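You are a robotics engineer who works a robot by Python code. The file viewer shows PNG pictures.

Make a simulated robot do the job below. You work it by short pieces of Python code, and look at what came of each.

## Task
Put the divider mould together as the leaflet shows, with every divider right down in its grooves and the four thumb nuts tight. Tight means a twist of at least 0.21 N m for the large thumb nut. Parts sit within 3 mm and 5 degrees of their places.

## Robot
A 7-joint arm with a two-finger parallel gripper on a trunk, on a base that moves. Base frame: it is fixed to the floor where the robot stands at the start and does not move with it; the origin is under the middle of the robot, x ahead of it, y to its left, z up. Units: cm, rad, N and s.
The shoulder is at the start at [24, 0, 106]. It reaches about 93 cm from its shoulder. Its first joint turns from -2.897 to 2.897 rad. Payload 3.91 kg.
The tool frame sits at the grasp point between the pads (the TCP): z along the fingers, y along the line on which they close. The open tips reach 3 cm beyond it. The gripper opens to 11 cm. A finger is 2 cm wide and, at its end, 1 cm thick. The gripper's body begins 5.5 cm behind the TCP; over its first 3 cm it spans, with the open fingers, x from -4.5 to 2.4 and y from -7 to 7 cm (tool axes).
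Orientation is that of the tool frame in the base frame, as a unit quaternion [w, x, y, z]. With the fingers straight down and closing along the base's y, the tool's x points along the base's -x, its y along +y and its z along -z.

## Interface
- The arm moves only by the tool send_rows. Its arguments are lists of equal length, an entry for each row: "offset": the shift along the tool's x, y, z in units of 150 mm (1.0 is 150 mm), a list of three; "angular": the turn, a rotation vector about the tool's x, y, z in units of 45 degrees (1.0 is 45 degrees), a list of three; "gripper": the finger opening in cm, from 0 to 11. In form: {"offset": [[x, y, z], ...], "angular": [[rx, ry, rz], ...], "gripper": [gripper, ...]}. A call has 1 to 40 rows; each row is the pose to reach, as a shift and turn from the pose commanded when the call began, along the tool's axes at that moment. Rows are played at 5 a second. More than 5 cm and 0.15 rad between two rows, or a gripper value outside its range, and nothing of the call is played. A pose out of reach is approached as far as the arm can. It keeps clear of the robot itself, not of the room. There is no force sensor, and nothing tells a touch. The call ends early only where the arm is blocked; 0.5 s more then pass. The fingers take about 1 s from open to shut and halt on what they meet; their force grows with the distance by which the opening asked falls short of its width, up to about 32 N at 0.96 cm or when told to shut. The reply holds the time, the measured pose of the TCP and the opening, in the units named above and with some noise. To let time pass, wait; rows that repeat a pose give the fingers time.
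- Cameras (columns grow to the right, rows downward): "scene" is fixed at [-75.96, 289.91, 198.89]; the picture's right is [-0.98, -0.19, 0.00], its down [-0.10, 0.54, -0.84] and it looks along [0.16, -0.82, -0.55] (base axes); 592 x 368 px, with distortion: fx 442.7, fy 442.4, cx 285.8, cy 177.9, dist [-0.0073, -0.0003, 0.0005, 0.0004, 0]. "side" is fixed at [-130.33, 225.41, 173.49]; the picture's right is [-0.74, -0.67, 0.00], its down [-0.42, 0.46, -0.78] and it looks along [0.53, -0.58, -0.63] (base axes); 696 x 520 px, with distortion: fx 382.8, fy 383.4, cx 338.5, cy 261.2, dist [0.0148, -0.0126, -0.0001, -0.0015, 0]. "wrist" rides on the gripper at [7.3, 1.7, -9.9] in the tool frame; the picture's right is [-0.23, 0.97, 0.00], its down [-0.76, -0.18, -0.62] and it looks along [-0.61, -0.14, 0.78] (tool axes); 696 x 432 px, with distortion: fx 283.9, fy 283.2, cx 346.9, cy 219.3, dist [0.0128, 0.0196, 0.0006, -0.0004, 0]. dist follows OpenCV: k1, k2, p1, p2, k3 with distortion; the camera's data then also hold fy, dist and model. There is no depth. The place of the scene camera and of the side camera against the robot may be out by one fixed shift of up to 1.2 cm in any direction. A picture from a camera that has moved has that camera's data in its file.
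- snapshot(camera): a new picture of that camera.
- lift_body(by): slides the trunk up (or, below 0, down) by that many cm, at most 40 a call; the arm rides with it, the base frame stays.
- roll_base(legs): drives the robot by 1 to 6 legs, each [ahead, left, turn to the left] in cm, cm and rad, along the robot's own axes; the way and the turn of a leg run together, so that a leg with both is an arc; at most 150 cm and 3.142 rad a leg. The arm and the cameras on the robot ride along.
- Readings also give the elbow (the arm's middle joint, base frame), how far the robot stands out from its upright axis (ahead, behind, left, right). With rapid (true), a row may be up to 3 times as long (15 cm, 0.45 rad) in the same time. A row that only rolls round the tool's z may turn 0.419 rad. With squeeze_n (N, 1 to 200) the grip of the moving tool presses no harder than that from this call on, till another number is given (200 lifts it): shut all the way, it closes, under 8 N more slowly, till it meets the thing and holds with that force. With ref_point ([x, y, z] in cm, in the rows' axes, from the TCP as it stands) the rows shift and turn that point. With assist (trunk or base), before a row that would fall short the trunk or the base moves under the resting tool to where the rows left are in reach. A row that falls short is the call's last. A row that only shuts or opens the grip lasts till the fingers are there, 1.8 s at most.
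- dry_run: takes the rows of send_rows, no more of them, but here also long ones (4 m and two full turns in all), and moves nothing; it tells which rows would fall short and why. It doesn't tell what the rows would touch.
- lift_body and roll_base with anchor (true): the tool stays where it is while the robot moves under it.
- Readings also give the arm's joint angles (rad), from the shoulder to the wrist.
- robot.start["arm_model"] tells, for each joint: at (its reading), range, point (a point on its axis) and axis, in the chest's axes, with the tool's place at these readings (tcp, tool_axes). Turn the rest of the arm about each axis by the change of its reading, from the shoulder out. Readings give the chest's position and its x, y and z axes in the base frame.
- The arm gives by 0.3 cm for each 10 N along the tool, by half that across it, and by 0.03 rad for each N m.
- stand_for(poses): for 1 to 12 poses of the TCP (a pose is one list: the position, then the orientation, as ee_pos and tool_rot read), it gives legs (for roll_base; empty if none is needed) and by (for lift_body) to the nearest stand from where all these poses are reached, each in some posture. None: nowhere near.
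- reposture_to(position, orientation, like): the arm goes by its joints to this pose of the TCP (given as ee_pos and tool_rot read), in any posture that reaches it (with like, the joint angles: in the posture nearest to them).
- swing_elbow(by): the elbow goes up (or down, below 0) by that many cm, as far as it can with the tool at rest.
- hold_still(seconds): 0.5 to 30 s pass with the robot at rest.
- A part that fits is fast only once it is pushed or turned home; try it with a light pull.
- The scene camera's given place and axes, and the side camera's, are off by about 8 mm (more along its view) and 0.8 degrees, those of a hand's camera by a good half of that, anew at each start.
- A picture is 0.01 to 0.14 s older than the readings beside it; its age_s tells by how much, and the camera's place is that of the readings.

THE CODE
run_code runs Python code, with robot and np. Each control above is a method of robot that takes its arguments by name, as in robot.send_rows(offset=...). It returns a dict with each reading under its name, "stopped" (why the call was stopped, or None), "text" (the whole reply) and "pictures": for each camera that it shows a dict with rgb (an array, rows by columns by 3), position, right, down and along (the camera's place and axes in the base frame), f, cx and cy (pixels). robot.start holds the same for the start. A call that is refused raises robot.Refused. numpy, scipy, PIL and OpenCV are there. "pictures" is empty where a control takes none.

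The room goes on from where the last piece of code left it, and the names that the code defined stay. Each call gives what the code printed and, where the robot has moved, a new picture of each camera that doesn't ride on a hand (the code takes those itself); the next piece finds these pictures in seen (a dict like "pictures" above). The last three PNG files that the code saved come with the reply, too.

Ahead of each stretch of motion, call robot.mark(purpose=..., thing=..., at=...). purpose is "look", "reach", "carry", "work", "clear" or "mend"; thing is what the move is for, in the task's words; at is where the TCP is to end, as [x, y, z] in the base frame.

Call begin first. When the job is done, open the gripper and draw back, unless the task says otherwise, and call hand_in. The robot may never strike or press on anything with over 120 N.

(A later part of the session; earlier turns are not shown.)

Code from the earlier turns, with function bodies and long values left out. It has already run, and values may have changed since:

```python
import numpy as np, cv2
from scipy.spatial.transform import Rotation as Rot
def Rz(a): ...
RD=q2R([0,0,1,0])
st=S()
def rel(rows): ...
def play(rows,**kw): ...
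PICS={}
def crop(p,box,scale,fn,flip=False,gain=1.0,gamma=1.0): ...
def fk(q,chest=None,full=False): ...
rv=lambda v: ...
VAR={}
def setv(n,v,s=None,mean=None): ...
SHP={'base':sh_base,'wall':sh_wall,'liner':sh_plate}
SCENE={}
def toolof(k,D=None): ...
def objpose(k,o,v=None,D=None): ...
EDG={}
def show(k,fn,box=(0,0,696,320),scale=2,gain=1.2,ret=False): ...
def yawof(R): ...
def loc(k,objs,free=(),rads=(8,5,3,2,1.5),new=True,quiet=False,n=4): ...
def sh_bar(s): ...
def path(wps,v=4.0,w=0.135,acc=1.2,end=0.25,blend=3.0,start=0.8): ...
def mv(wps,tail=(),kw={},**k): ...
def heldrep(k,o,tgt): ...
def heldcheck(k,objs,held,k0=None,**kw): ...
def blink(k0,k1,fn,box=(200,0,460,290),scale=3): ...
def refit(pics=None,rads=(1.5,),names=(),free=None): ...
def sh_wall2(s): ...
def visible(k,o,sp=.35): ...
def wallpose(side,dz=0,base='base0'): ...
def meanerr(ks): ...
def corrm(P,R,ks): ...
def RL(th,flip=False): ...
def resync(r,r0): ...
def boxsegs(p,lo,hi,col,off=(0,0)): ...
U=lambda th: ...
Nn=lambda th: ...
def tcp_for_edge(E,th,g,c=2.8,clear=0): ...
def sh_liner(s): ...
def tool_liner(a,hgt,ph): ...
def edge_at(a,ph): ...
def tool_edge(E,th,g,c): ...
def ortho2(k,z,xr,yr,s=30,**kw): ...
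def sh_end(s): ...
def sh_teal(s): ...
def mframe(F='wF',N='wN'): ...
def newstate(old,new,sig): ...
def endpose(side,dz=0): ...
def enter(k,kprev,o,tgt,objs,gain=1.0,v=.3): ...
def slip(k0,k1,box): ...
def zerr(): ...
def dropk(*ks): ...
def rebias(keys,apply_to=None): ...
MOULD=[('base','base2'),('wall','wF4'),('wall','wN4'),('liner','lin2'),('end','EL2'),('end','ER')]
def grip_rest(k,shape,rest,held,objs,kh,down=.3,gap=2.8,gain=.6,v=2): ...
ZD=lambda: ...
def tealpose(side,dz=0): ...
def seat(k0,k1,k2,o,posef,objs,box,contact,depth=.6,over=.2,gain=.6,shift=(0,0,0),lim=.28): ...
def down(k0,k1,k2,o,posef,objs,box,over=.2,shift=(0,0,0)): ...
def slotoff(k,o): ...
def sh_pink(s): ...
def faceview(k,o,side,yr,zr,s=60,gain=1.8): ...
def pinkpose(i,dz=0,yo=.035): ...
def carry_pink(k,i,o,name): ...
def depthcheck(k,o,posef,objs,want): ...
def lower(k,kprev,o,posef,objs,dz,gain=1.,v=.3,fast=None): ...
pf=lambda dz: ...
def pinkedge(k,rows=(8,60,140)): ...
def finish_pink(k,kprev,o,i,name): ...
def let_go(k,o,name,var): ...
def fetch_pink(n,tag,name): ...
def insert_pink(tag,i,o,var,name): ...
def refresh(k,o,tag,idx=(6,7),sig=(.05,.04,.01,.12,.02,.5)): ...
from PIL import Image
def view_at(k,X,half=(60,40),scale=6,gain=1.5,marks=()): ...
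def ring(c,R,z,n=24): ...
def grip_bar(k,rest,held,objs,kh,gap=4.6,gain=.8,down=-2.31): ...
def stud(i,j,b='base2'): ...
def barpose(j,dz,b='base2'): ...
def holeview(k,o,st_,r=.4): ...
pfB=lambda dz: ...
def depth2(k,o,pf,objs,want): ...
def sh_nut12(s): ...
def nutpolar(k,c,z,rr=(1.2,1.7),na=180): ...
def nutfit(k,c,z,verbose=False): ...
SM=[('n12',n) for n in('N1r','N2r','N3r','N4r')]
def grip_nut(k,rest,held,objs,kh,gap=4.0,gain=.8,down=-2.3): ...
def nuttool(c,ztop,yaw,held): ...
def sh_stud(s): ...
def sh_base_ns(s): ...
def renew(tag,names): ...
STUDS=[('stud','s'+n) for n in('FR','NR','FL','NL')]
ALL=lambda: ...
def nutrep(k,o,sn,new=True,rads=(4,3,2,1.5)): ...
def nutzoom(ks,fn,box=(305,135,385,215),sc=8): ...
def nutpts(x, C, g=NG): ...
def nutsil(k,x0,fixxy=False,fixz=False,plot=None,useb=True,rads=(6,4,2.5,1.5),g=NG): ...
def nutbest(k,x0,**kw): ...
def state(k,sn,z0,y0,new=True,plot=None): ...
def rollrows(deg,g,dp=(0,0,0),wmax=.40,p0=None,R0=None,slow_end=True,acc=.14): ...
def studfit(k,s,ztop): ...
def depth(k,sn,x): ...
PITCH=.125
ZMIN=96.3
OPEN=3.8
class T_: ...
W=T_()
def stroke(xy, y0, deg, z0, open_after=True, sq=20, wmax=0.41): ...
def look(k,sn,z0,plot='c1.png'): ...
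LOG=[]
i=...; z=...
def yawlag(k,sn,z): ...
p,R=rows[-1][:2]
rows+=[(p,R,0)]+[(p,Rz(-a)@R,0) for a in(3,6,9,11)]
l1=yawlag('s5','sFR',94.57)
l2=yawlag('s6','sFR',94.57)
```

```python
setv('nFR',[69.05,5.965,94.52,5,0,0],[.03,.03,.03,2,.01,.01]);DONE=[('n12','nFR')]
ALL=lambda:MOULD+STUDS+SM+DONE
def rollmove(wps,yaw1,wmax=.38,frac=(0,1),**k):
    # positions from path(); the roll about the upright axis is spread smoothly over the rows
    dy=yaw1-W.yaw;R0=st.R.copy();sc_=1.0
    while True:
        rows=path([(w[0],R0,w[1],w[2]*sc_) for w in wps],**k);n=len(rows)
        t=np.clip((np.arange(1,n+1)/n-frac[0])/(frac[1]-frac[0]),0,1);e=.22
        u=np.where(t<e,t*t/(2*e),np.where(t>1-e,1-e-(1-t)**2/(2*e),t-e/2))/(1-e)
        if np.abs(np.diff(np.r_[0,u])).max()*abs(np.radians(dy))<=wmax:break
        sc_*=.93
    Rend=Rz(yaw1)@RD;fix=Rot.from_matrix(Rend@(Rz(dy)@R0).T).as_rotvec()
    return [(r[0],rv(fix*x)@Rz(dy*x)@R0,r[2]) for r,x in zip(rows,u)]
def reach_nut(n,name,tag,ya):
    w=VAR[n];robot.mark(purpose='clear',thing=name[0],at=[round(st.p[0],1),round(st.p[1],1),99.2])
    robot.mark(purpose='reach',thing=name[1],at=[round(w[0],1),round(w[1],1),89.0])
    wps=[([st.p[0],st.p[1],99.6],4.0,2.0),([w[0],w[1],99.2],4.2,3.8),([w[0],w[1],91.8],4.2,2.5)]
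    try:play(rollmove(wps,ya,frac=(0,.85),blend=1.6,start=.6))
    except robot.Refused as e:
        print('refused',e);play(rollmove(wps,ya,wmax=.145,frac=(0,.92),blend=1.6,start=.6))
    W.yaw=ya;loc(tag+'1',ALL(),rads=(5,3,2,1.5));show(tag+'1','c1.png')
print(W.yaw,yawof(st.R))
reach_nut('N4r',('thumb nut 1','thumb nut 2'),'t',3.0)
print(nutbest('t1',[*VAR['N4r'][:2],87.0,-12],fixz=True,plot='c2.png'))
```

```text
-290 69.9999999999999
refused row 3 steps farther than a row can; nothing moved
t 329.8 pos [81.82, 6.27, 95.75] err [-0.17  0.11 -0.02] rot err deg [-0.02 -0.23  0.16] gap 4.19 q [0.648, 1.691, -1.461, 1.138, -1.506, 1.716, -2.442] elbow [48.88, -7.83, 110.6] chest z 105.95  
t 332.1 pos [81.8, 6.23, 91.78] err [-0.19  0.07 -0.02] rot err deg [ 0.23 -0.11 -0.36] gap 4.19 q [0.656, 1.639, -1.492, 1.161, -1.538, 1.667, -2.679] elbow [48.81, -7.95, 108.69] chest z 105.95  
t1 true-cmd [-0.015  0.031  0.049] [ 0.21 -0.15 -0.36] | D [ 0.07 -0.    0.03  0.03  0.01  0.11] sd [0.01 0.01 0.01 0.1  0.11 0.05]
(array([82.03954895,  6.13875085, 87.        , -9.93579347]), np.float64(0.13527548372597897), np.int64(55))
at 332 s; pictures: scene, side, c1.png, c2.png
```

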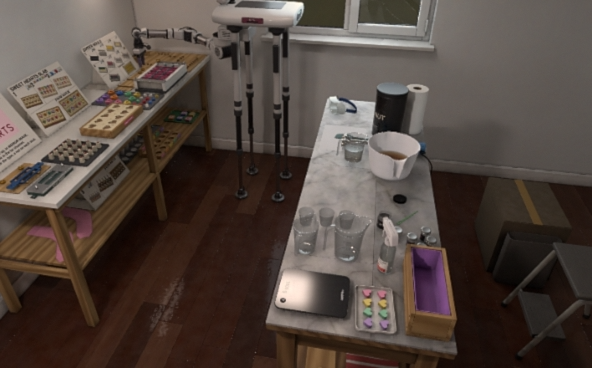

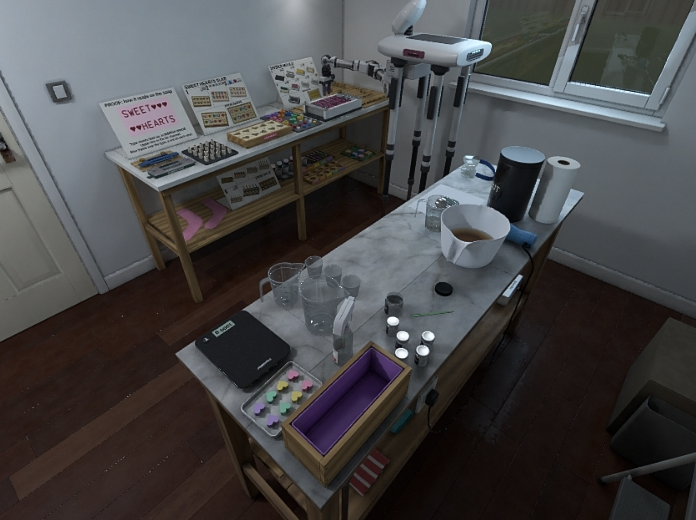

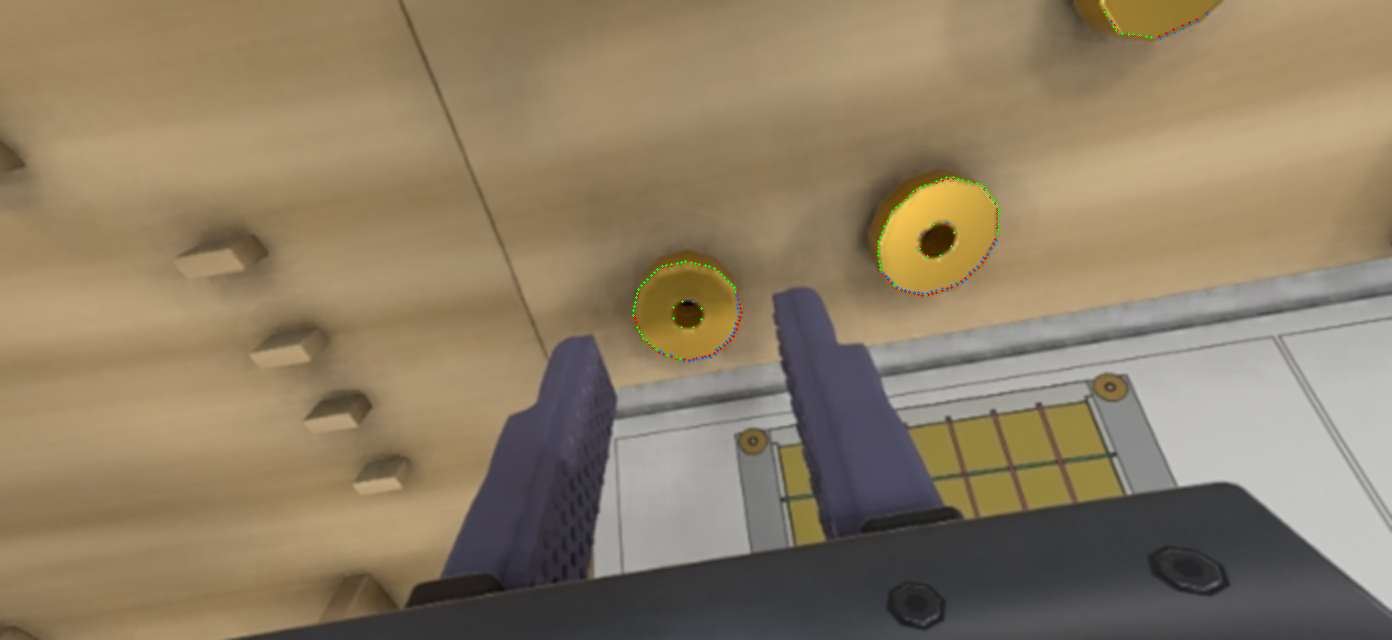

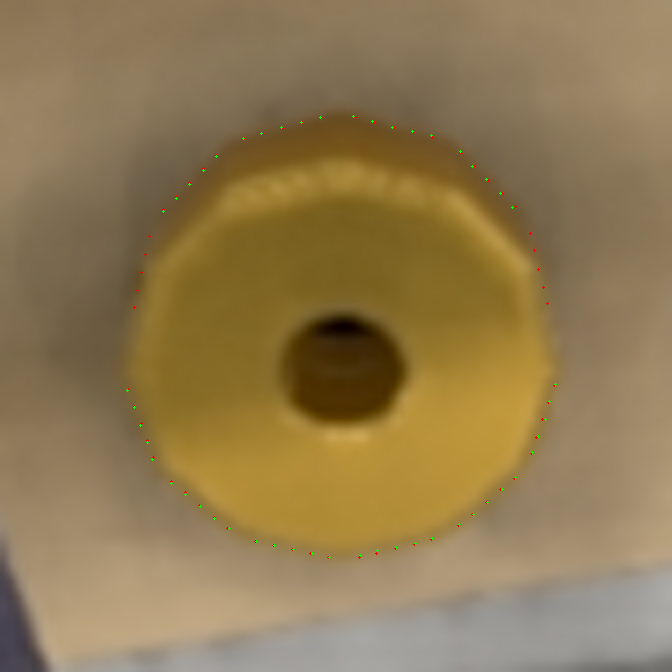

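```python
def grip_nut2(tag,rest,held,down=-2.0):
    w=VAR[rest];x,sd,n=nutbest(tag+'1',[w[0],w[1],87.0,w[3]],fixz=True);ty=W.yaw;ya=ty+(x[3]+15-ty+15)%30-15
    dp,de=PICS[tag+'1']['err'];P=np.array([x[0],x[1],87.0-down])-.6*dp
    mv([(P,Rz(ya)@RD,4.0)],v=1.5,tail=[0],kw=dict(squeeze_n=20));W.yaw=ya
    SM.remove(('n12',rest));k=tag+'2';loc(k,ALL(),rads=(4,3,2,1.5))
    y,sd,n=nutbest(k,x,fixz=True);Pt,Rt=toolof(k);Ru=Rt@RD.T;h=Ru.T@(y[:3]-Pt)
    setv(held,[*h,(y[3]-yawof(Rt))%30,0,0],[.03,.02,.05,1,.3,.3]);print('held',VAR[held].round(3),round(sd,2),n,'gap',st.last['finger_gap'])
def hover_nut(tag,held,sn,yaw,name):
    s=VAR[sn][:3];P,R=nuttool(s,96.6,yaw,held);P=P-[0,.05,0]
    robot.mark(purpose='carry',thing=name,at=[round(P[0],1),round(P[1],1),97.0])
    wps=[([st.p[0],st.p[1],99.8],0,3.0),([P[0],P[1],99.8],0,3.8),(P,0,.8)]
    play(rollmove(wps,yaw,wmax=.14,frac=(.05,.9),blend=1.3,start=.5));W.yaw=yaw
    return heldstate(tag+'3',held,sn)
def heldstate(k,held,sn,new=True):
    SHP['nblk']=lambda q:([((0,0,-.5),(.01,0,-.5),0,3)],sh_nut12(q)[1]+[((-1.1,-1.1,-1.05),(1.1,1.1,.05))])
    o=('nblk',held,'tool');loc(k,ALL()+[o],rads=(5,3,2,1.5),quiet=True,new=new);EDG.pop((k,o),None);P,R=objpose(k,o);s=VAR[sn][:3]
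    print(k,'nut-stud',(P-s)[:2].round(3),'nut top z',P[2].round(3),'| true-cmd',PICS[k]['err'][0].round(3),PICS[k]['err'][1].round(2),'D',VAR['D_'+k].round(2));return P-s
grip_nut2('t','N4r','n2_h')
VAR['sNR'][:3]+=[0,-.02,0]
if abs(st.last['finger_gap']-2.85)<.15 and np.abs(VAR['n2_h'][:2]).max()<.3:
    hover_nut('t','n2_h','sNR',38,'thumb nut 2');show('t3','c1.png');print(st.last['text'].split('\n')[6])
    s=VAR['sNR'][:3];Image.fromarray(view_at('t3',s-[0,0,.5],(44,44),9,1.3,marks=ring(s,.39,93.0,24))).save('c2.png')
```

```text
t 333.9 pos [81.93, 6.22, 88.99] err [-0.12  0.1   0.02] rot err deg [ 0.35 -0.1  -0.15] gap 2.82 q [0.663, 1.604, -1.517, 1.171, -1.559, 1.63, -2.716] elbow [48.83, -8.54, 107.3] chest z 105.96  
t2 true-cmd [-0.043 -0.009  0.099] [0.06 0.06 0.02] | D [ 0.08 -0.05 -0.11 -0.22  0.11  0.34] sd [0.01 0.01 0.02 0.1  0.1  0.07]
held [ 0.072 -0.01  -2.07  15.324  0.     0.   ] 0.12 40 gap 2.82
t 337.8 pos [49.83, 5.91, 98.7] err [-0.12  0.15  0.03] rot err deg [ 0.29 -0.14 -0.3 ] gap 2.82 q [1.346, 1.686, -1.192, 2.34, -1.218, 1.751, -2.749] elbow [29.4, -22.88, 111.3] chest z 105.98  
t3 nut-stud [-0.027  0.031] nut top z 96.643 | true-cmd [-0.028  0.068  0.043] [ 0.38 -0.05 -0.18] D [ 0.11  0.05 -0.09  0.14  0.02  0.16]
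joints allow a turn about the tool's z of: [1.745, -0.349]
at 338 s; pictures: scene, side, c1.png, c2.png
```

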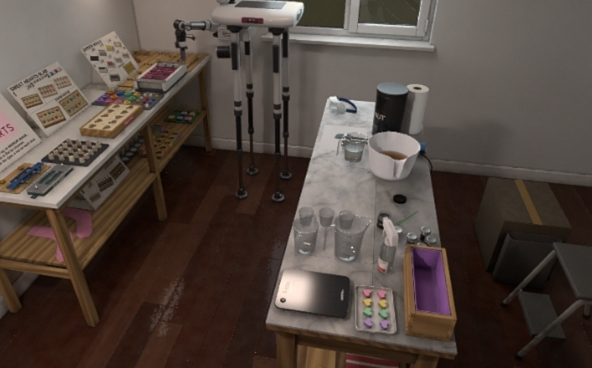

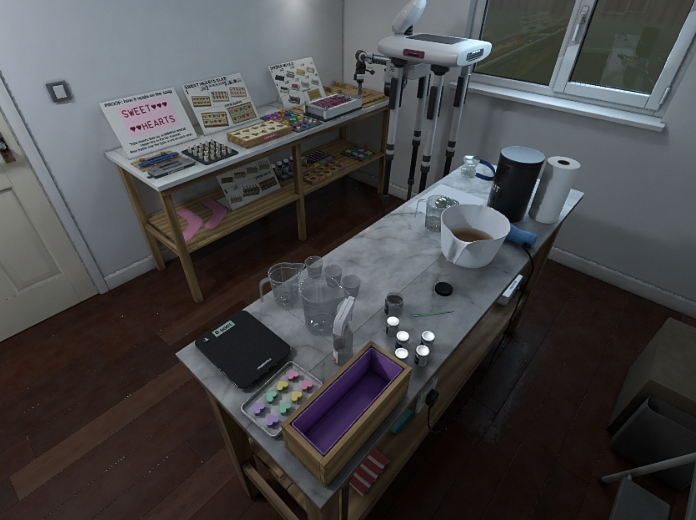

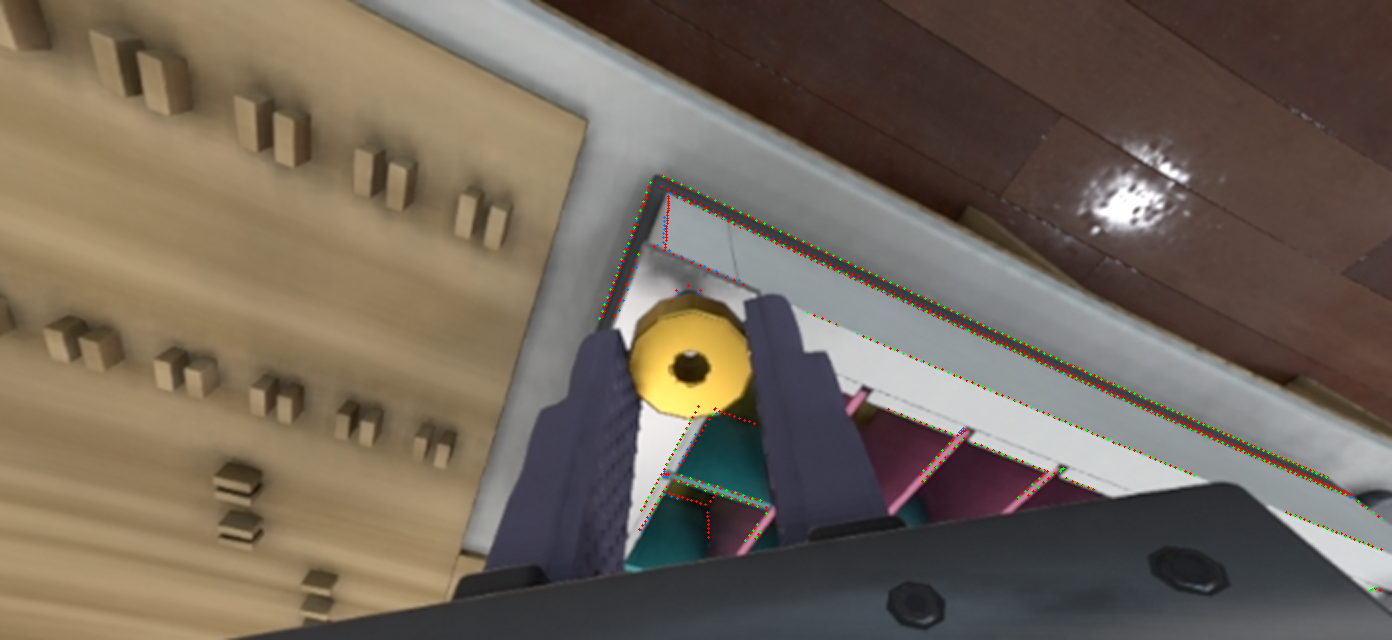

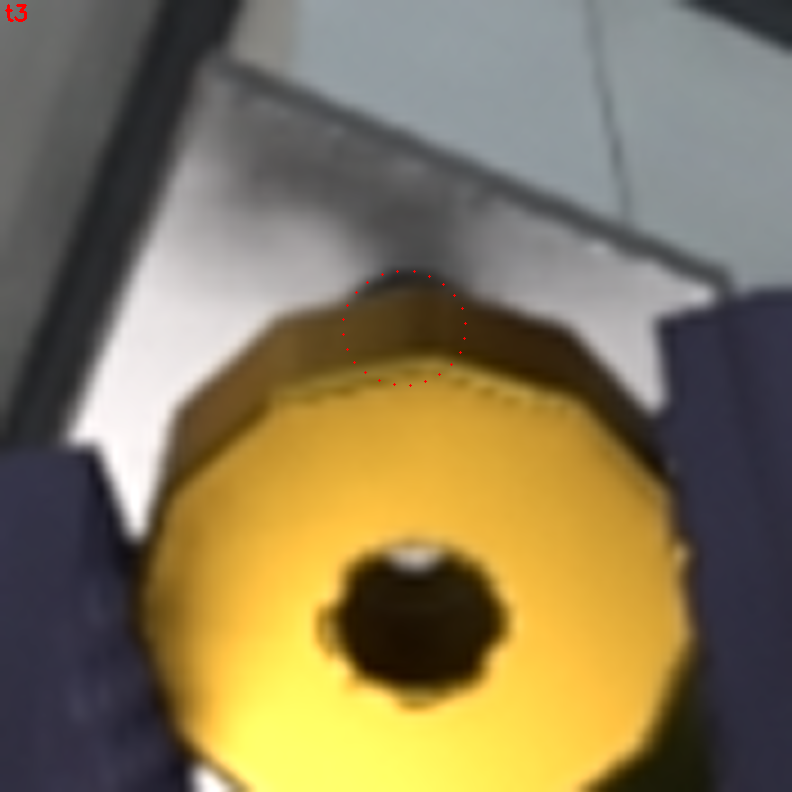

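```python
print(st.last['text'])
p0=st.p-[0,0,1.6]
rows=[(p0,st.R,0)]+rollrows(-330,0,(0,0,-.1),p0=p0,acc=.2,wmax=.41)
print(robot.dry_run(**rel(rows))['text'])
```

```text
t: 337.8
ee_pos: [49.83, 5.91, 98.7]
tool_rot: [0.002, -0.323, 0.946, 0.002]
finger_gap: 2.82
joint angles: [1.346, 1.686, -1.192, 2.34, -1.218, 1.751, -2.749]
elbow: [29.4, -22.88, 111.3]
joints allow a turn about the tool's z of: [1.745, -0.349]
trunk travel left (down, up): [-57.4, 10.8]
robot x, y, heading: [-5.8, 10.7, 0.004]
stands out: [60.8, 34.0, 34.0, 40.5]
chest position: [8.35, 10.85, 105.98]
chest axes: [[1.0, 0.0015, 0.0], [-0.0015, 1.0, 0.0], [0.0, 0.0, 1.0]]
every row is in reach
at 338 s; pictures: scene, side
```

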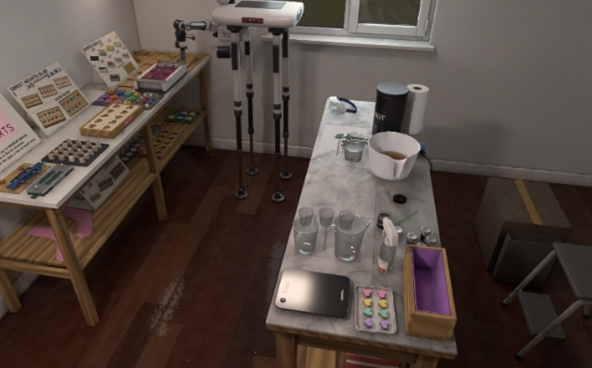

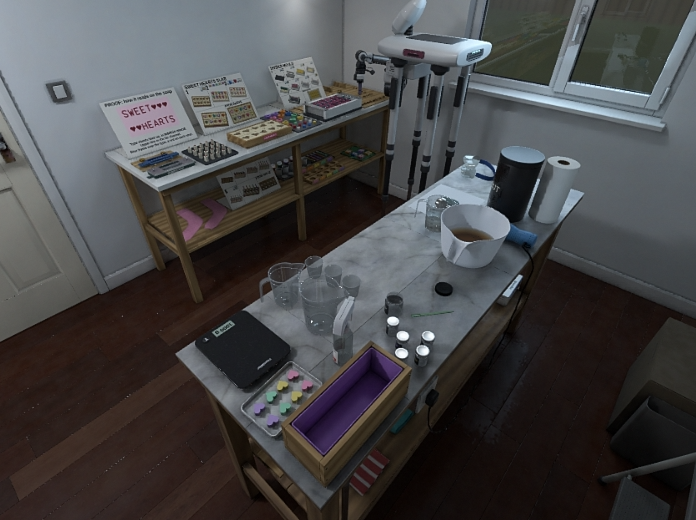

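```python
def set_nut(tag,held,sn,d,name,gain=.5,ztop=95.02):
    dz=ztop-(VAR[sn][2]+d[2]);lat=-gain*d[:2] if np.linalg.norm(d[:2])>.06 else np.zeros(2)
    P=st.p+[*lat,dz];mv([([P[0],P[1],st.p[2]-.2],st.R,0,.35),(P,st.R,0,.3)],start=.3,blend=.1,end=.15)
    d=heldstate(tag+'4',held,sn);nutzoom([tag+'3',tag+'4'],'c1.png');return d
d=heldstate('t3','n2_h','sNR',new=False)
d=set_nut('t','n2_h','sNR',d,'thumb nut 2');print(st.last['text'].split('\n')[6])
SCENE['t4']=ALL();x,sd,n=nutbest('t4',[*VAR['sNR'][:2],95.05,38+15],fixxy=True,plot='c2.png');print(x,sd,n);depth('t4','sNR',x)
```

```text
t3 nut-stud [-0.026  0.031] nut top z 96.643 | true-cmd [-0.028  0.068  0.043] [ 0.38 -0.05 -0.18] D [ 0.11  0.05 -0.09  0.14  0.02  0.16]
t 339.3 pos [49.84, 5.91, 96.95] err [-0.11  0.15 -0.1 ] rot err deg [ 0.29 -0.14 -0.3 ] gap 2.73 q [1.351, 1.663, -1.234, 2.36, -1.262, 1.733, -2.747] elbow [29.3, -23.17, 110.24] chest z 105.99  
t4 nut-stud [0.025 0.005] nut top z 94.994 | true-cmd [0.026 0.045 0.017] [ 0.27  0.01 -0.26] D [0.12 0.03 0.02 0.01 0.01 0.24]
joints allow a turn about the tool's z of: [2.094, -0.175]
[50.01257555  5.84970511 95.23454031 31.46685581] 0.5974686833325027 41
t4    stud seen at [0.119 0.08 ] 0.11 14 -> nut top 95.028 0.41
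at 339 s; pictures: scene, side, c1.png, c2.png
```

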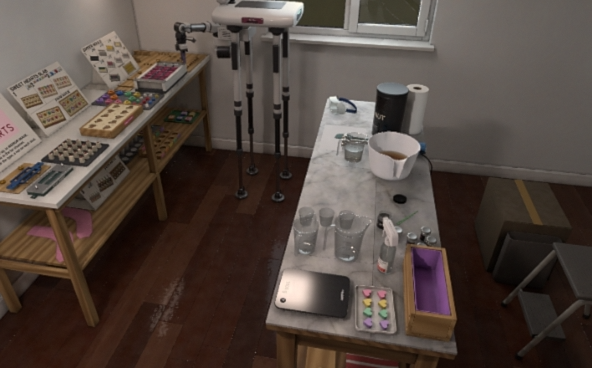

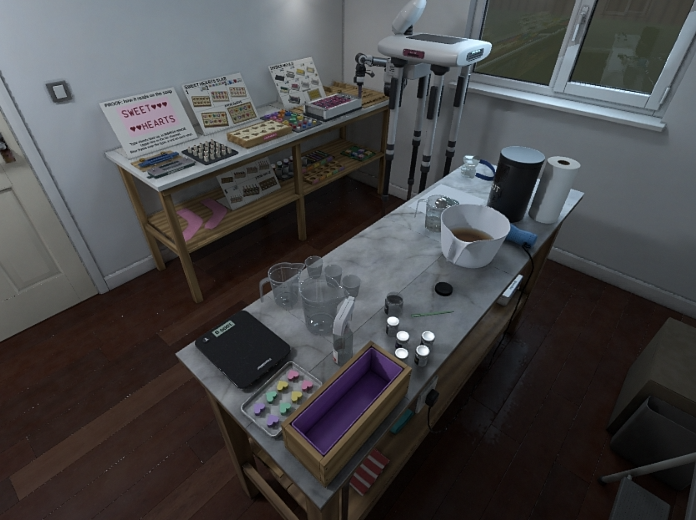

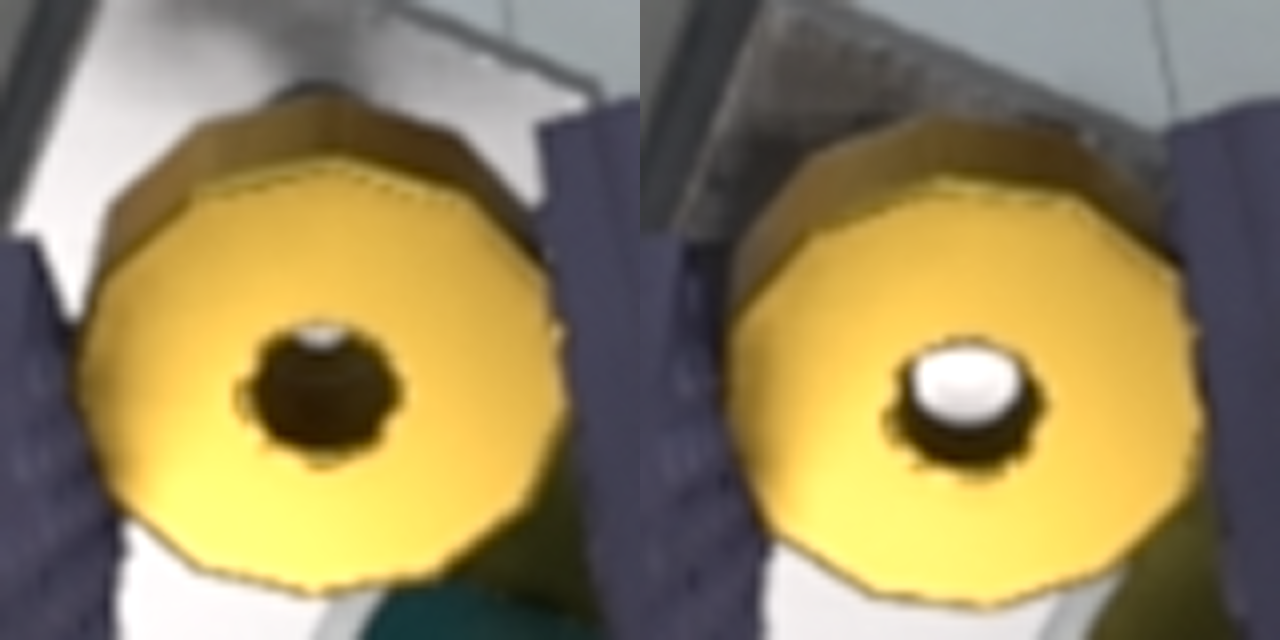

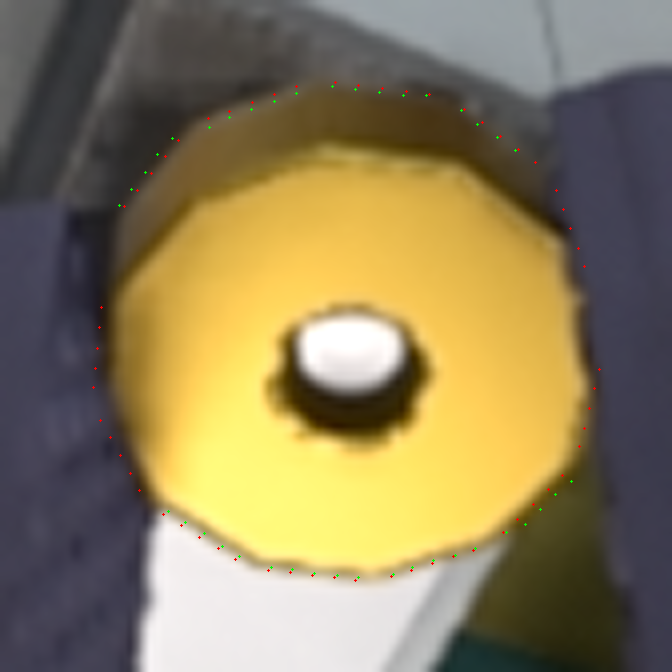

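```python
VAR['sNR'][:2]=[50.095,5.90]
def turn_held(deg,cxy,h,open_after=False,sq=20):
    # turn clockwise about the stud's axis while the nut sits at h (upright tool frame) in the fingers
    rows=rollrows(-deg,0,(0,0,-PITCH*deg/360),wmax=.41,acc=.2);n=len(rows);p0=st.p.copy();out=[]
    for i,(p,R,g) in enumerate(rows):
        t=min(1,(i+1)/5);q=np.array(cxy)-((R@RD.T)@np.array([h[0],h[1],0]))[:2];q0=np.array(cxy)-((st.R@RD.T)@np.array([h[0],h[1],0]))[:2]
        out.append((np.r_[q+(p0[:2]-q0)*(1-t),p[2]],R,g))
    if open_after:out.append((out[-1][0],out[-1][1],OPEN))
    r=play(out,squeeze_n=sq);W.yaw-=deg;W.turn+=deg;return r
W.turn=0;W.n=0
robot.mark(purpose='work',thing='thumb nut 2',at=[50.1,5.9,96.5])
r=turn_held(100,[50.09,5.85],[.13,0]);print(r['text'].split('\n')[6])
Pt,Rt,x,z=look('t5','sNR',95.0)
```

```text
t 340.9 pos [49.99, 6.03, 96.95] err [-0.04  0.07 -0.06] rot err deg [ 0.1  -0.06 -0.26] gap 2.72 q [1.414, 1.897, -1.325, 2.36, -1.169, 1.503, -1.079] elbow [27.24, -21.9, 118.42] chest z 106.1  
joints allow a turn about the tool's z of: [0.524, -2.094]
t5 tool-stud [-0.126  0.178] z 97.001 yaw -62.08 | true-cmd [-0.06  0.11 -0.01] [-0.07 -0.01 -0.08] D [ 0.03  0.01  0.01 -0.13  0.03  0.32]
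    nut top 94.902 flat-vs-pad 8.1 sd 0.28 40 | free [-0.01 -0.08] 94.79 0.24
t5    stud seen at [-0.057  0.03 ] 0.13 22 -> nut top 94.974 0.41
at 341 s; pictures: scene, side, c1.png
```

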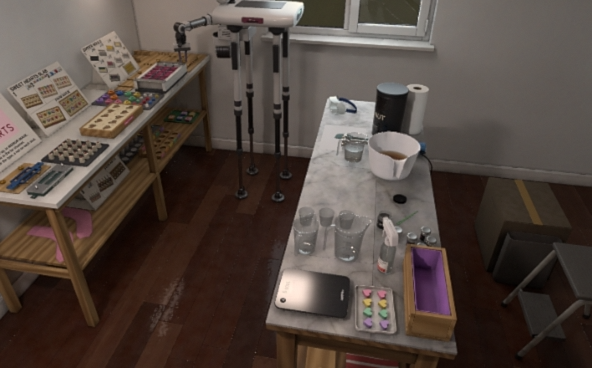

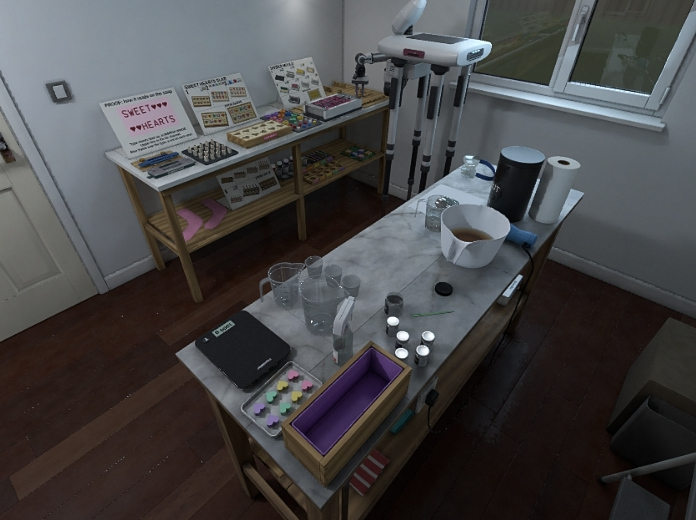

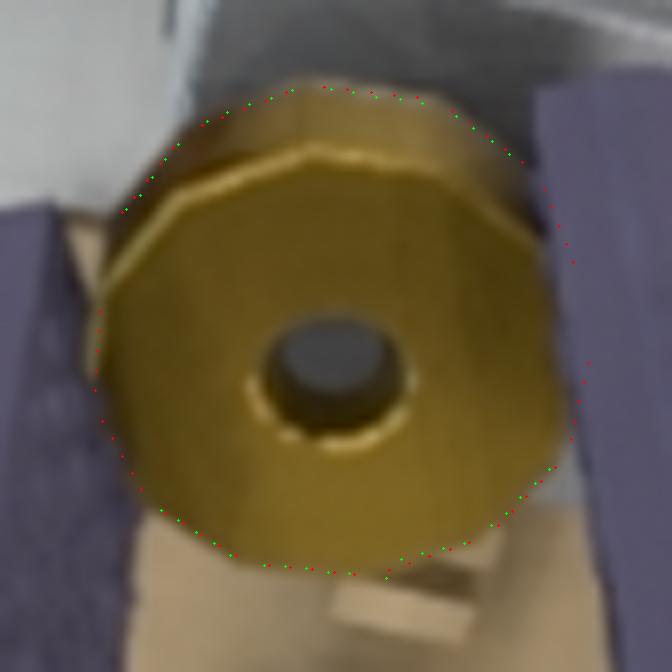

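```python
print(st.last['text'])
for deg in(40,80,220):
    rows=rollrows(-deg,0,(0,0,-.05),acc=.2,wmax=.41);print(deg,robot.dry_run(**rel(rows))['text'])
rows=rollrows(-220,0,(0,0,-.05),acc=.1,wmax=.1);print(len(rows),robot.dry_run(**rel(rows[:40]))['text'])
P,RR,pts,axs=fk(st.last['joint angles'],None,True);print(pts.round(1))
print([k for k in robot.start.keys()])
```

```text
t: 340.9
ee_pos: [49.99, 6.03, 96.95]
tool_rot: [0.0, 0.517, 0.856, 0.001]
finger_gap: 2.72
joint angles: [1.414, 1.897, -1.325, 2.36, -1.169, 1.503, -1.079]
elbow: [27.24, -21.9, 118.42]
joints allow a turn about the tool's z of: [0.524, -2.094]
trunk travel left (down, up): [-57.4, 10.8]
robot x, y, heading: [-5.8, 10.7, 0.004]
stands out: [61.7, 34.0, 34.0, 40.3]
chest position: [8.32, 10.88, 106.1]
chest axes: [[1.0, 0.0015, 0.0002], [-0.0015, 1.0, 0.0002], [-0.0002, -0.0002, 1.0]]
40 every row is in reach
80 every row is in reach
220 every row is in reach
39 every row is in reach
[[ 18.3  10.9 116.1]
 [ 18.3  10.9 106.1]
 [ 19.9   0.8 109.6]
 [ 27.  -22.  118.5]
 [ 36.2 -14.2 119.1]
 [ 49.9   5.9 117.5]
 [ 49.9   6.  110.5]]
['stopped', 'text', 't', 'ee_pos', 'tool_rot', 'finger_gap', 'joint angles', 'elbow', 'trunk travel left (down, up)', 'robot x, y, heading', 'stands out', 'chest position', 'chest axes', 'pictures', 'arm_model']
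at 341 s; pictures: scene, side
```

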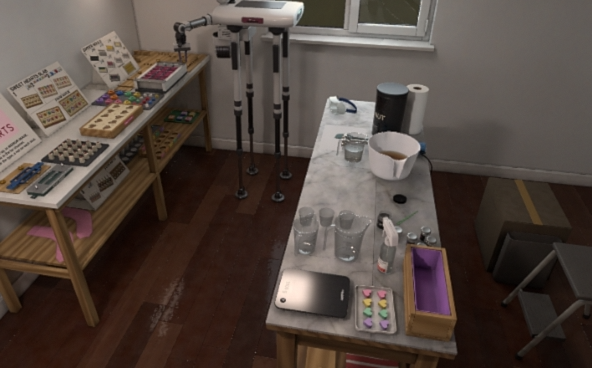

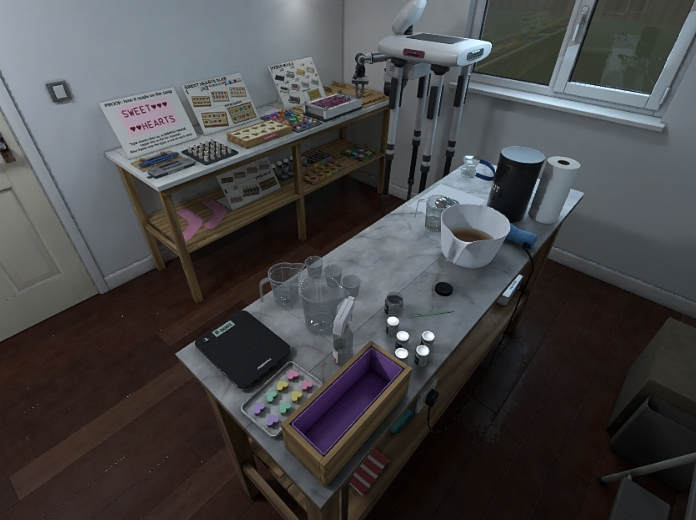

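```python
r=turn_held(220,[50.09,5.84],[.13,0],open_after=True);print(r['text'].split('\n')[6])
Pt,Rt,x,z=look('t6','sNR',94.92);show('t6','c2.png')
```

```text
t 343.9 pos [50.15, 5.99, 96.95] err [0.09 0.28 0.01] rot err deg [-0.07  0.09 -0.09] gap 3.8 q [1.424, 1.941, -1.339, 2.356, -1.15, 1.468, 2.735] elbow [26.52, -21.6, 119.64] chest z 106.0  
joints allow a turn about the tool's z of: [0.175, -5.76]
t6 tool-stud [ 0.019 -0.012] z 97.119 yaw 77.91 | true-cmd [0.05 0.17 0.18] [-0.14  0.15 -0.09] D [ 0.15 -0.02  0.11 -0.17  0.23  0.04]
    nut top 94.865 flat-vs-pad 6.9 sd 0.24 55 | free [0.04 0.12] 94.67 0.16
t6    stud seen at [-0.014  0.018] 0.1 24 -> nut top 94.857 0.3
at 344 s; pictures: scene, side, c1.png, c2.png
```

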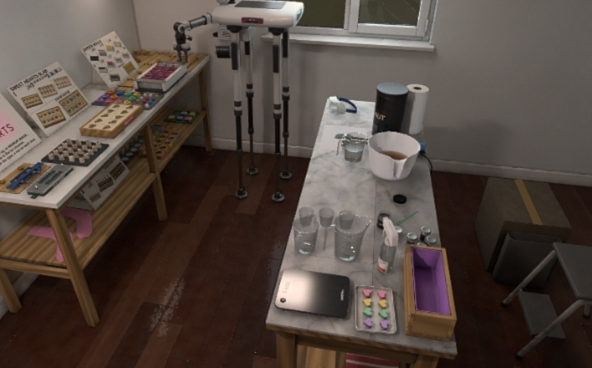

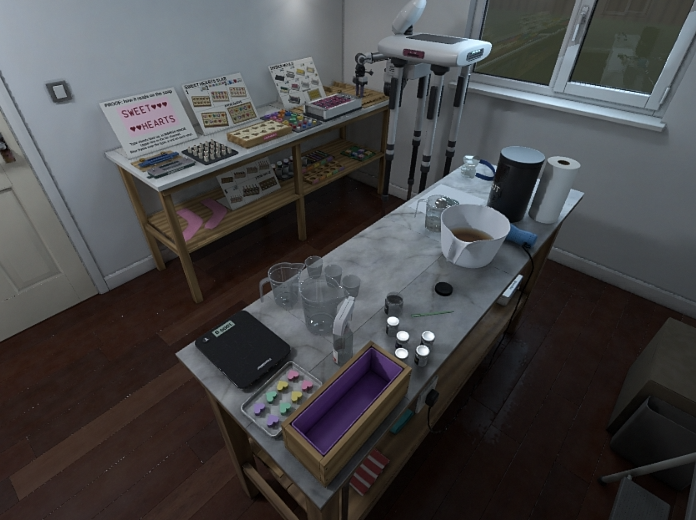

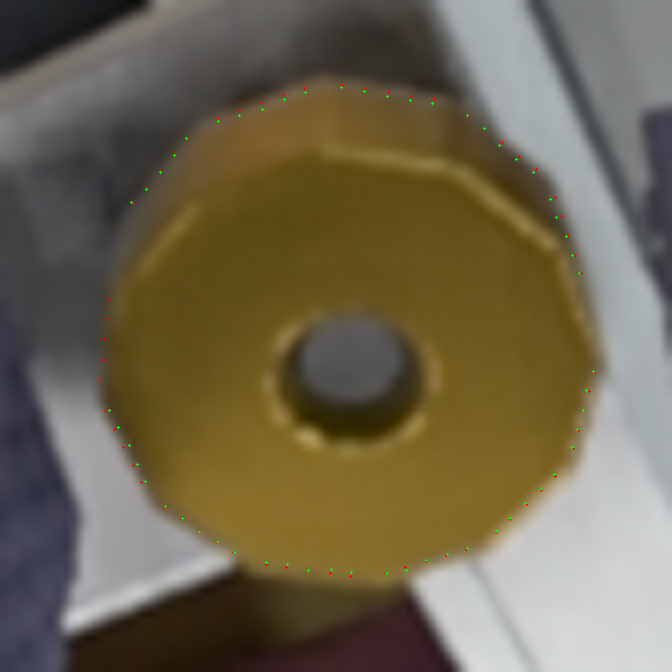

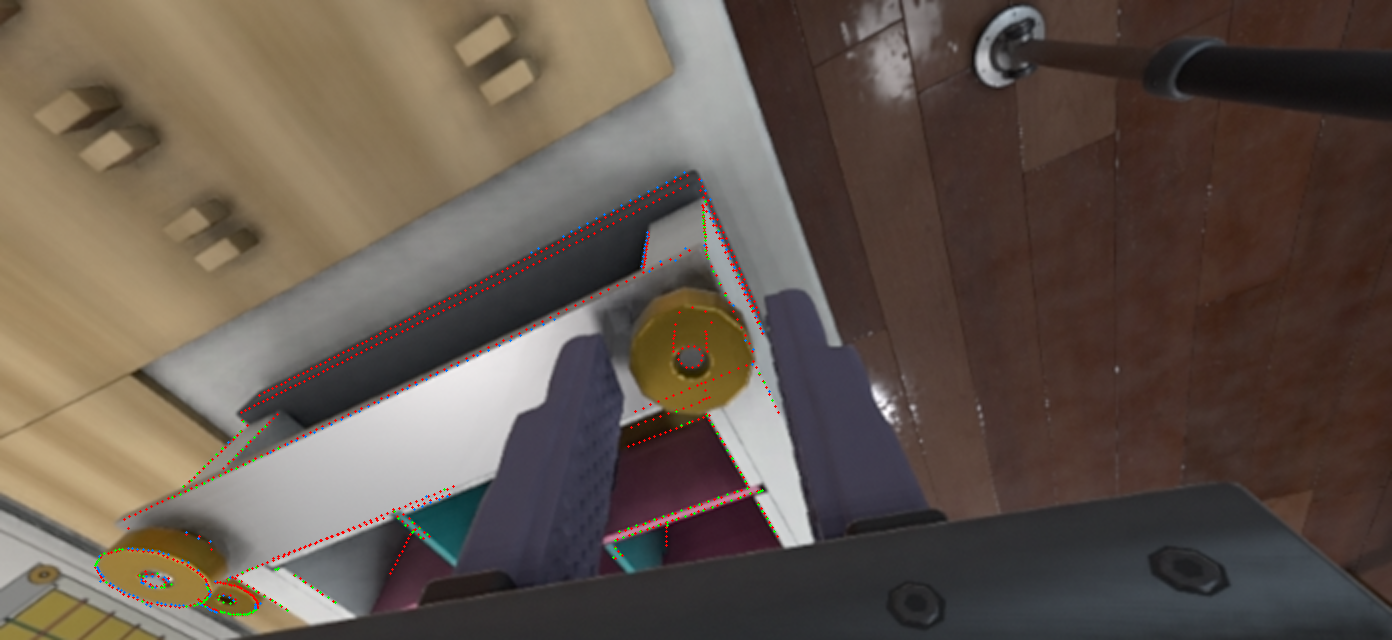

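```python
def run_down(tag,sn,xy,y0,z,i0=0,maxn=6):
    # z: nut top now (measured against the stud's tip); seated is about 94.56
    for i in range(i0,i0+maxn):
        left=(z-94.56)/.105*330;last=left<360;deg=330 if left>250 else max(90,round((left+80)/30)*30)
        if st.g==0:play([(st.p,st.R,OPEN)])
        ys=y0 if deg==330 else y0-330+deg
        r=stroke(xy,ys,deg,min(max(z+1.95,96.5),st.p[2]+.05),open_after=not last)
        if r['stopped']:print('STOP');return None
        Pt,Rt,x,z2=look(f'{tag}{i}',sn,max(94.56,z-.105*deg/330));lag=PICS[f'{tag}{i}']['err'][1][2]
        print('== turned',W.turn,'top',round(z2,3),'lag',round(lag,2))
        if np.linalg.norm((Pt-VAR[sn][:3])[:2])>.33:print('off centre');return None
        if last and lag>.3:
            q7=st.last['joint angles'][6];play([(st.p,st.R,OPEN)]);k=f'{tag}{i}r';Pt,Rt,x2,z3=look(k,sn,94.56);back=lag-PICS[k]['err'][1][2]
            dq=np.degrees(st.last['joint angles'][6]-q7)
            print('spring-back',round(back,2),'deg, of it in the joint',round(dq,2),'-> twist',round(np.radians(back)/.03,2),'(at least',round(np.radians(back-dq)/.03,2),') nut yaw',x[3]%30,x2[3]%30);return z3
        if z-z2<.02 and not last:print('no progress');return None
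        z=z2
    return None
VAR['sNR'][:2]=[50.075,5.88]
zf=run_down('u','sNR',[50.06,5.77],43,94.857);print(zf)
```

```text
t 352.1 pos [50.0, 6.0, 96.57] err [-0.06  0.23 -0.12] rot err deg [-0.02 -0.16 -0.25] gap 3.8 q [1.435, 1.983, -1.363, 2.363, -1.138, 1.415, 2.812] elbow [26.46, -21.12, 121.25] chest z 105.94  
u0 tool-stud [-0.021  0.162] z 96.671 yaw 72.47 | true-cmd [-0.01  0.27 -0.02] [ 0.04 -0.28 -0.53] D [ 0.12  0.02 -0.01 -0.08 -0.07 -0.12]
    nut top 94.844 flat-vs-pad -2.7 sd 0.45 59 | free [0.1  0.23] 94.47 0.29
u0    stud seen at [0.003 0.086] 0.09 25 -> nut top 94.747 0.34
== turned 650 top 94.747 lag -0.53
t 360.5 pos [50.06, 5.81, 96.45] err [ 0.    0.04 -0.13] rot err deg [ 0.16 -0.02 -0.15] gap 3.8 q [1.428, 1.944, -1.353, 2.36, -1.155, 1.45, 2.822] elbow [26.34, -21.31, 119.77] chest z 105.92  
u1 tool-stud [-0.001 -0.03 ] z 96.549 yaw 72.67 | true-cmd [ 0.01  0.08 -0.03] [ 0.21 -0.14 -0.33] D [ 0.09  0.08  0.08 -0.03 -0.01 -0.17]
    nut top 94.69 flat-vs-pad 8.1 sd 0.36 60 | free [0.08 0.16] 94.44 0.2
u1    stud seen at [-0.002  0.047] 0.06 36 -> nut top 94.656 0.38
== turned 980 top 94.656 lag -0.33
t 368.6 pos [50.04, 5.97, 96.36] err [-0.02  0.2  -0.13] rot err deg [ 0.2  -0.28 -0.41] gap 2.71 q [1.433, 1.969, -1.365, 2.365, -1.15, 1.422, 2.819] elbow [26.48, -21.22, 120.37] chest z 105.94  
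u2 tool-stud [-0.035 -0.014] z 96.484 yaw 73.07 | true-cmd [-0.02  0.1  -0.01] [ 0.14 -0.32  0.07] D [ 0.14 -0.05 -0.01  0.11 -0.1   0.57]
    nut top 94.574 flat-vs-pad -3.5 sd 0.32 41 | free [0.07 0.09] 94.39 0.25
u2    stud seen at [-0.004  0.019] 0.12 36 -> nut top 94.547 0.27
== turned 1310 top 94.547 lag 0.07
t 369.6 pos [50.05, 5.72, 96.35] err [-0.01 -0.05 -0.14] rot err deg [-0.02 -0.16 -0.09] gap 3.84 q [1.435, 1.969, -1.365, 2.363, -1.152, 1.422, 2.81] elbow [25.88, -21.23, 120.4] chest z 105.94  
t 373.4 pos [49.98, 6.02, 96.22] err [-0.08  0.25 -0.25] rot err deg [ 0.07 -0.09 -0.15] gap 2.7 q [1.431, 1.962, -1.363, 2.363, -1.152, 1.431, 2.817] elbow [26.51, -21.37, 120.65] chest z 105.81  
u3 tool-stud [-0.038 -0.051] z 96.382 yaw 73.28 | true-cmd [-0.02  0.06 -0.09] [ 0.18 -0.25  0.28] D [ 0.13  0.01 -0.02  0.1  -0.23  0.54]
    nut top 94.531 flat-vs-pad -4.9 sd 0.33 39 | free [0.1  0.14] 94.27 0.23
u3    stud seen at [-0.003  0.012] 0.12 36 -> nut top 94.519 0.33
== turned 1400 top 94.519 lag 0.28
t 374.2 pos [49.98, 5.99, 96.22] err [-0.08  0.22 -0.25] rot err deg [ 0.07 -0.09 -0.25] gap 3.82 q [1.431, 1.962, -1.363, 2.363, -1.154, 1.431, 2.819] elbow [26.51, -21.37, 120.65] chest z 105.81  
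t 377.8 pos [49.96, 5.98, 96.24] err [-0.1   0.21 -0.23] rot err deg [ 0.36 -0.3   0.17] gap 2.73 q [1.435, 1.955, -1.36, 2.367, -1.157, 1.433, 2.813] elbow [26.24, -21.2, 120.05] chest z 105.86  
u4 tool-stud [-0.023 -0.046] z 96.337 yaw 73.26 | true-cmd [-0.01  0.06 -0.13] [ 0.47 -0.27  0.26] D [ 0.13  0.03  0.04  0.22 -0.01  0.24]
    nut top 94.519 flat-vs-pad -11.0 sd 0.39 39 | free [0.12 0.19] 94.17 0.23
u4    stud seen at [0.002 0.022] 0.18 36 -> nut top 94.488 0.35
== turned 1490 top 94.488 lag 0.26
t 378.6 pos [50.13, 5.94, 96.39] err [ 0.07  0.17 -0.08] rot err deg [ 0.36 -0.3   0.01] gap 3.83 q [1.435, 1.955, -1.358, 2.365, -1.155, 1.435, 2.813] elbow [26.49, -21.31, 120.14] chest z 105.98  
t 382.6 pos [50.12, 5.91, 96.34] err [ 0.06  0.14 -0.13] rot err deg [ 0.09  0.07 -0.09] gap 2.92 q [1.433, 1.962, -1.363, 2.363, -1.152, 1.431, 2.812] elbow [26.19, -21.43, 120.53] chest z 106.03  
u5 tool-stud [-0.051 -0.123] z 96.481 yaw 72.95 | true-cmd [-0.04 -0.01  0.01] [ 0.19 -0.17 -0.05] D [ 0.1   0.06  0.04  0.03 -0.09  0.17]
    nut top 94.502 flat-vs-pad 4.6 sd 0.3 43 | free [0.1  0.12] 94.27 0.17
u5    stud seen at [0.001 0.008] 0.17 36 -> nut top 94.492 0.35
== turned 1580 top 94.492 lag -0.05
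None
at 383 s; pictures: scene, side, c1.png
```

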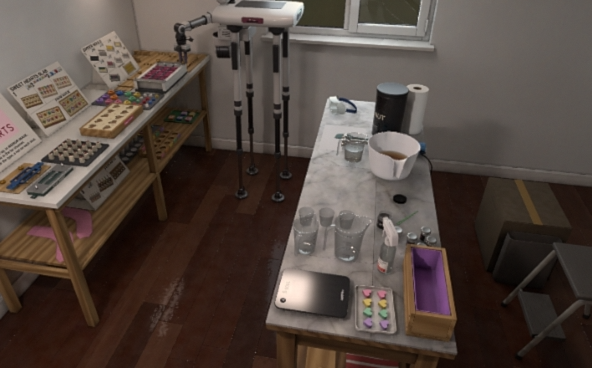

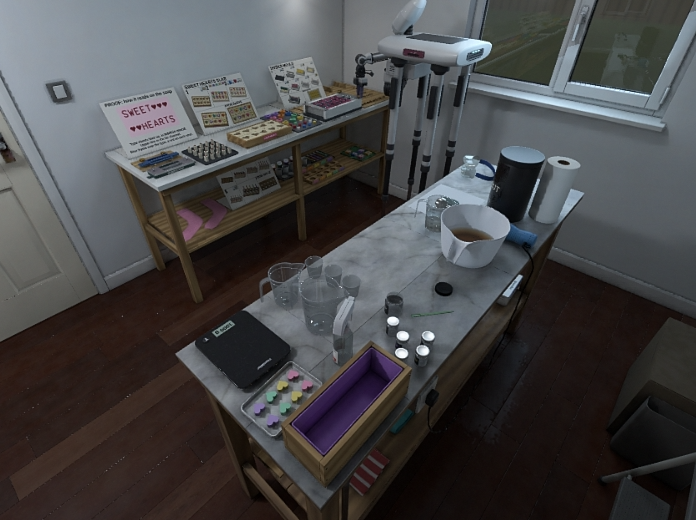

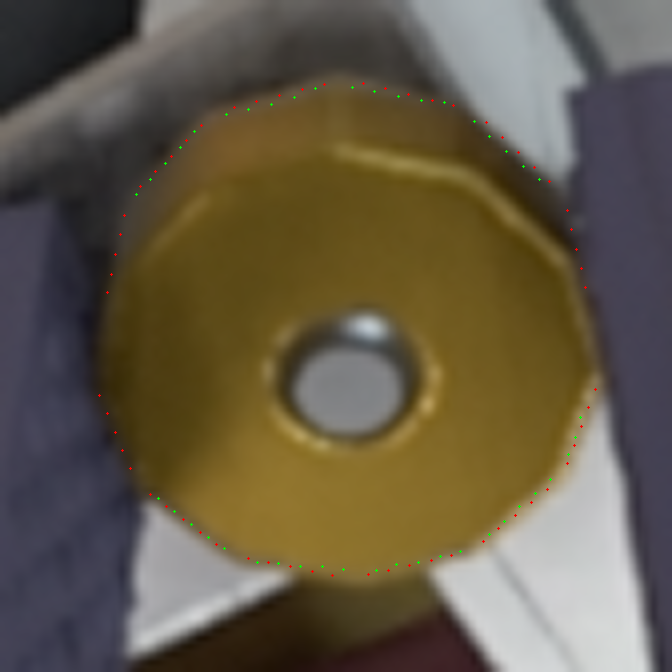

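```python
p,R=st.p.copy(),st.R.copy()
play([(p,Rz(-a)@R,0) for a in(2.5,5,7)],squeeze_n=20);W.yaw-=7
Pt,Rt,x,z=look('u6','sNR',94.5);print('nut yaw',x[3]%30)
for k in('u2','u3','u4','u5','u6'):
    y=nutbest(k,[*VAR['sNR'][:2],94.5,0])[0];print(k,round(y[3]%30,1),PICS[k]['err'][1].round(2))
nutzoom(['u4','u5','u6'],'c1.png',sc=6)
```

```text
t 383.8 pos [50.11, 5.93, 96.38] err [ 0.05  0.16 -0.09] rot err deg [ 0.09 -0.35  0.01] gap 2.87 q [1.44, 1.984, -1.368, 2.367, -1.141, 1.407, 2.925] elbow [26.07, -20.98, 121.45] chest z 106.03  
u6 tool-stud [-0.035 -0.065] z 96.436 yaw 65.82 | true-cmd [-0.02  0.05 -0.03] [ 0.49 -0.33 -0.18] D [ 0.12  0.12 -0.    0.33 -0.03 -0.07]
    nut top 94.514 flat-vs-pad -0.8 sd 0.5 42 | free [0.13 0.15] 94.22 0.23
u6    stud seen at [-0.     0.012] 0.15 36 -> nut top 94.508 0.51
nut yaw 20.039901529884578
u2 21.5 [ 0.14 -0.32  0.07]
u3 21.0 [ 0.18 -0.25  0.28]
u4 21.6 [ 0.47 -0.27  0.26]
u5 2.3 [ 0.19 -0.17 -0.05]
u6 28.8 [ 0.49 -0.33 -0.18]
at 384 s; pictures: scene, side, c1.png
```

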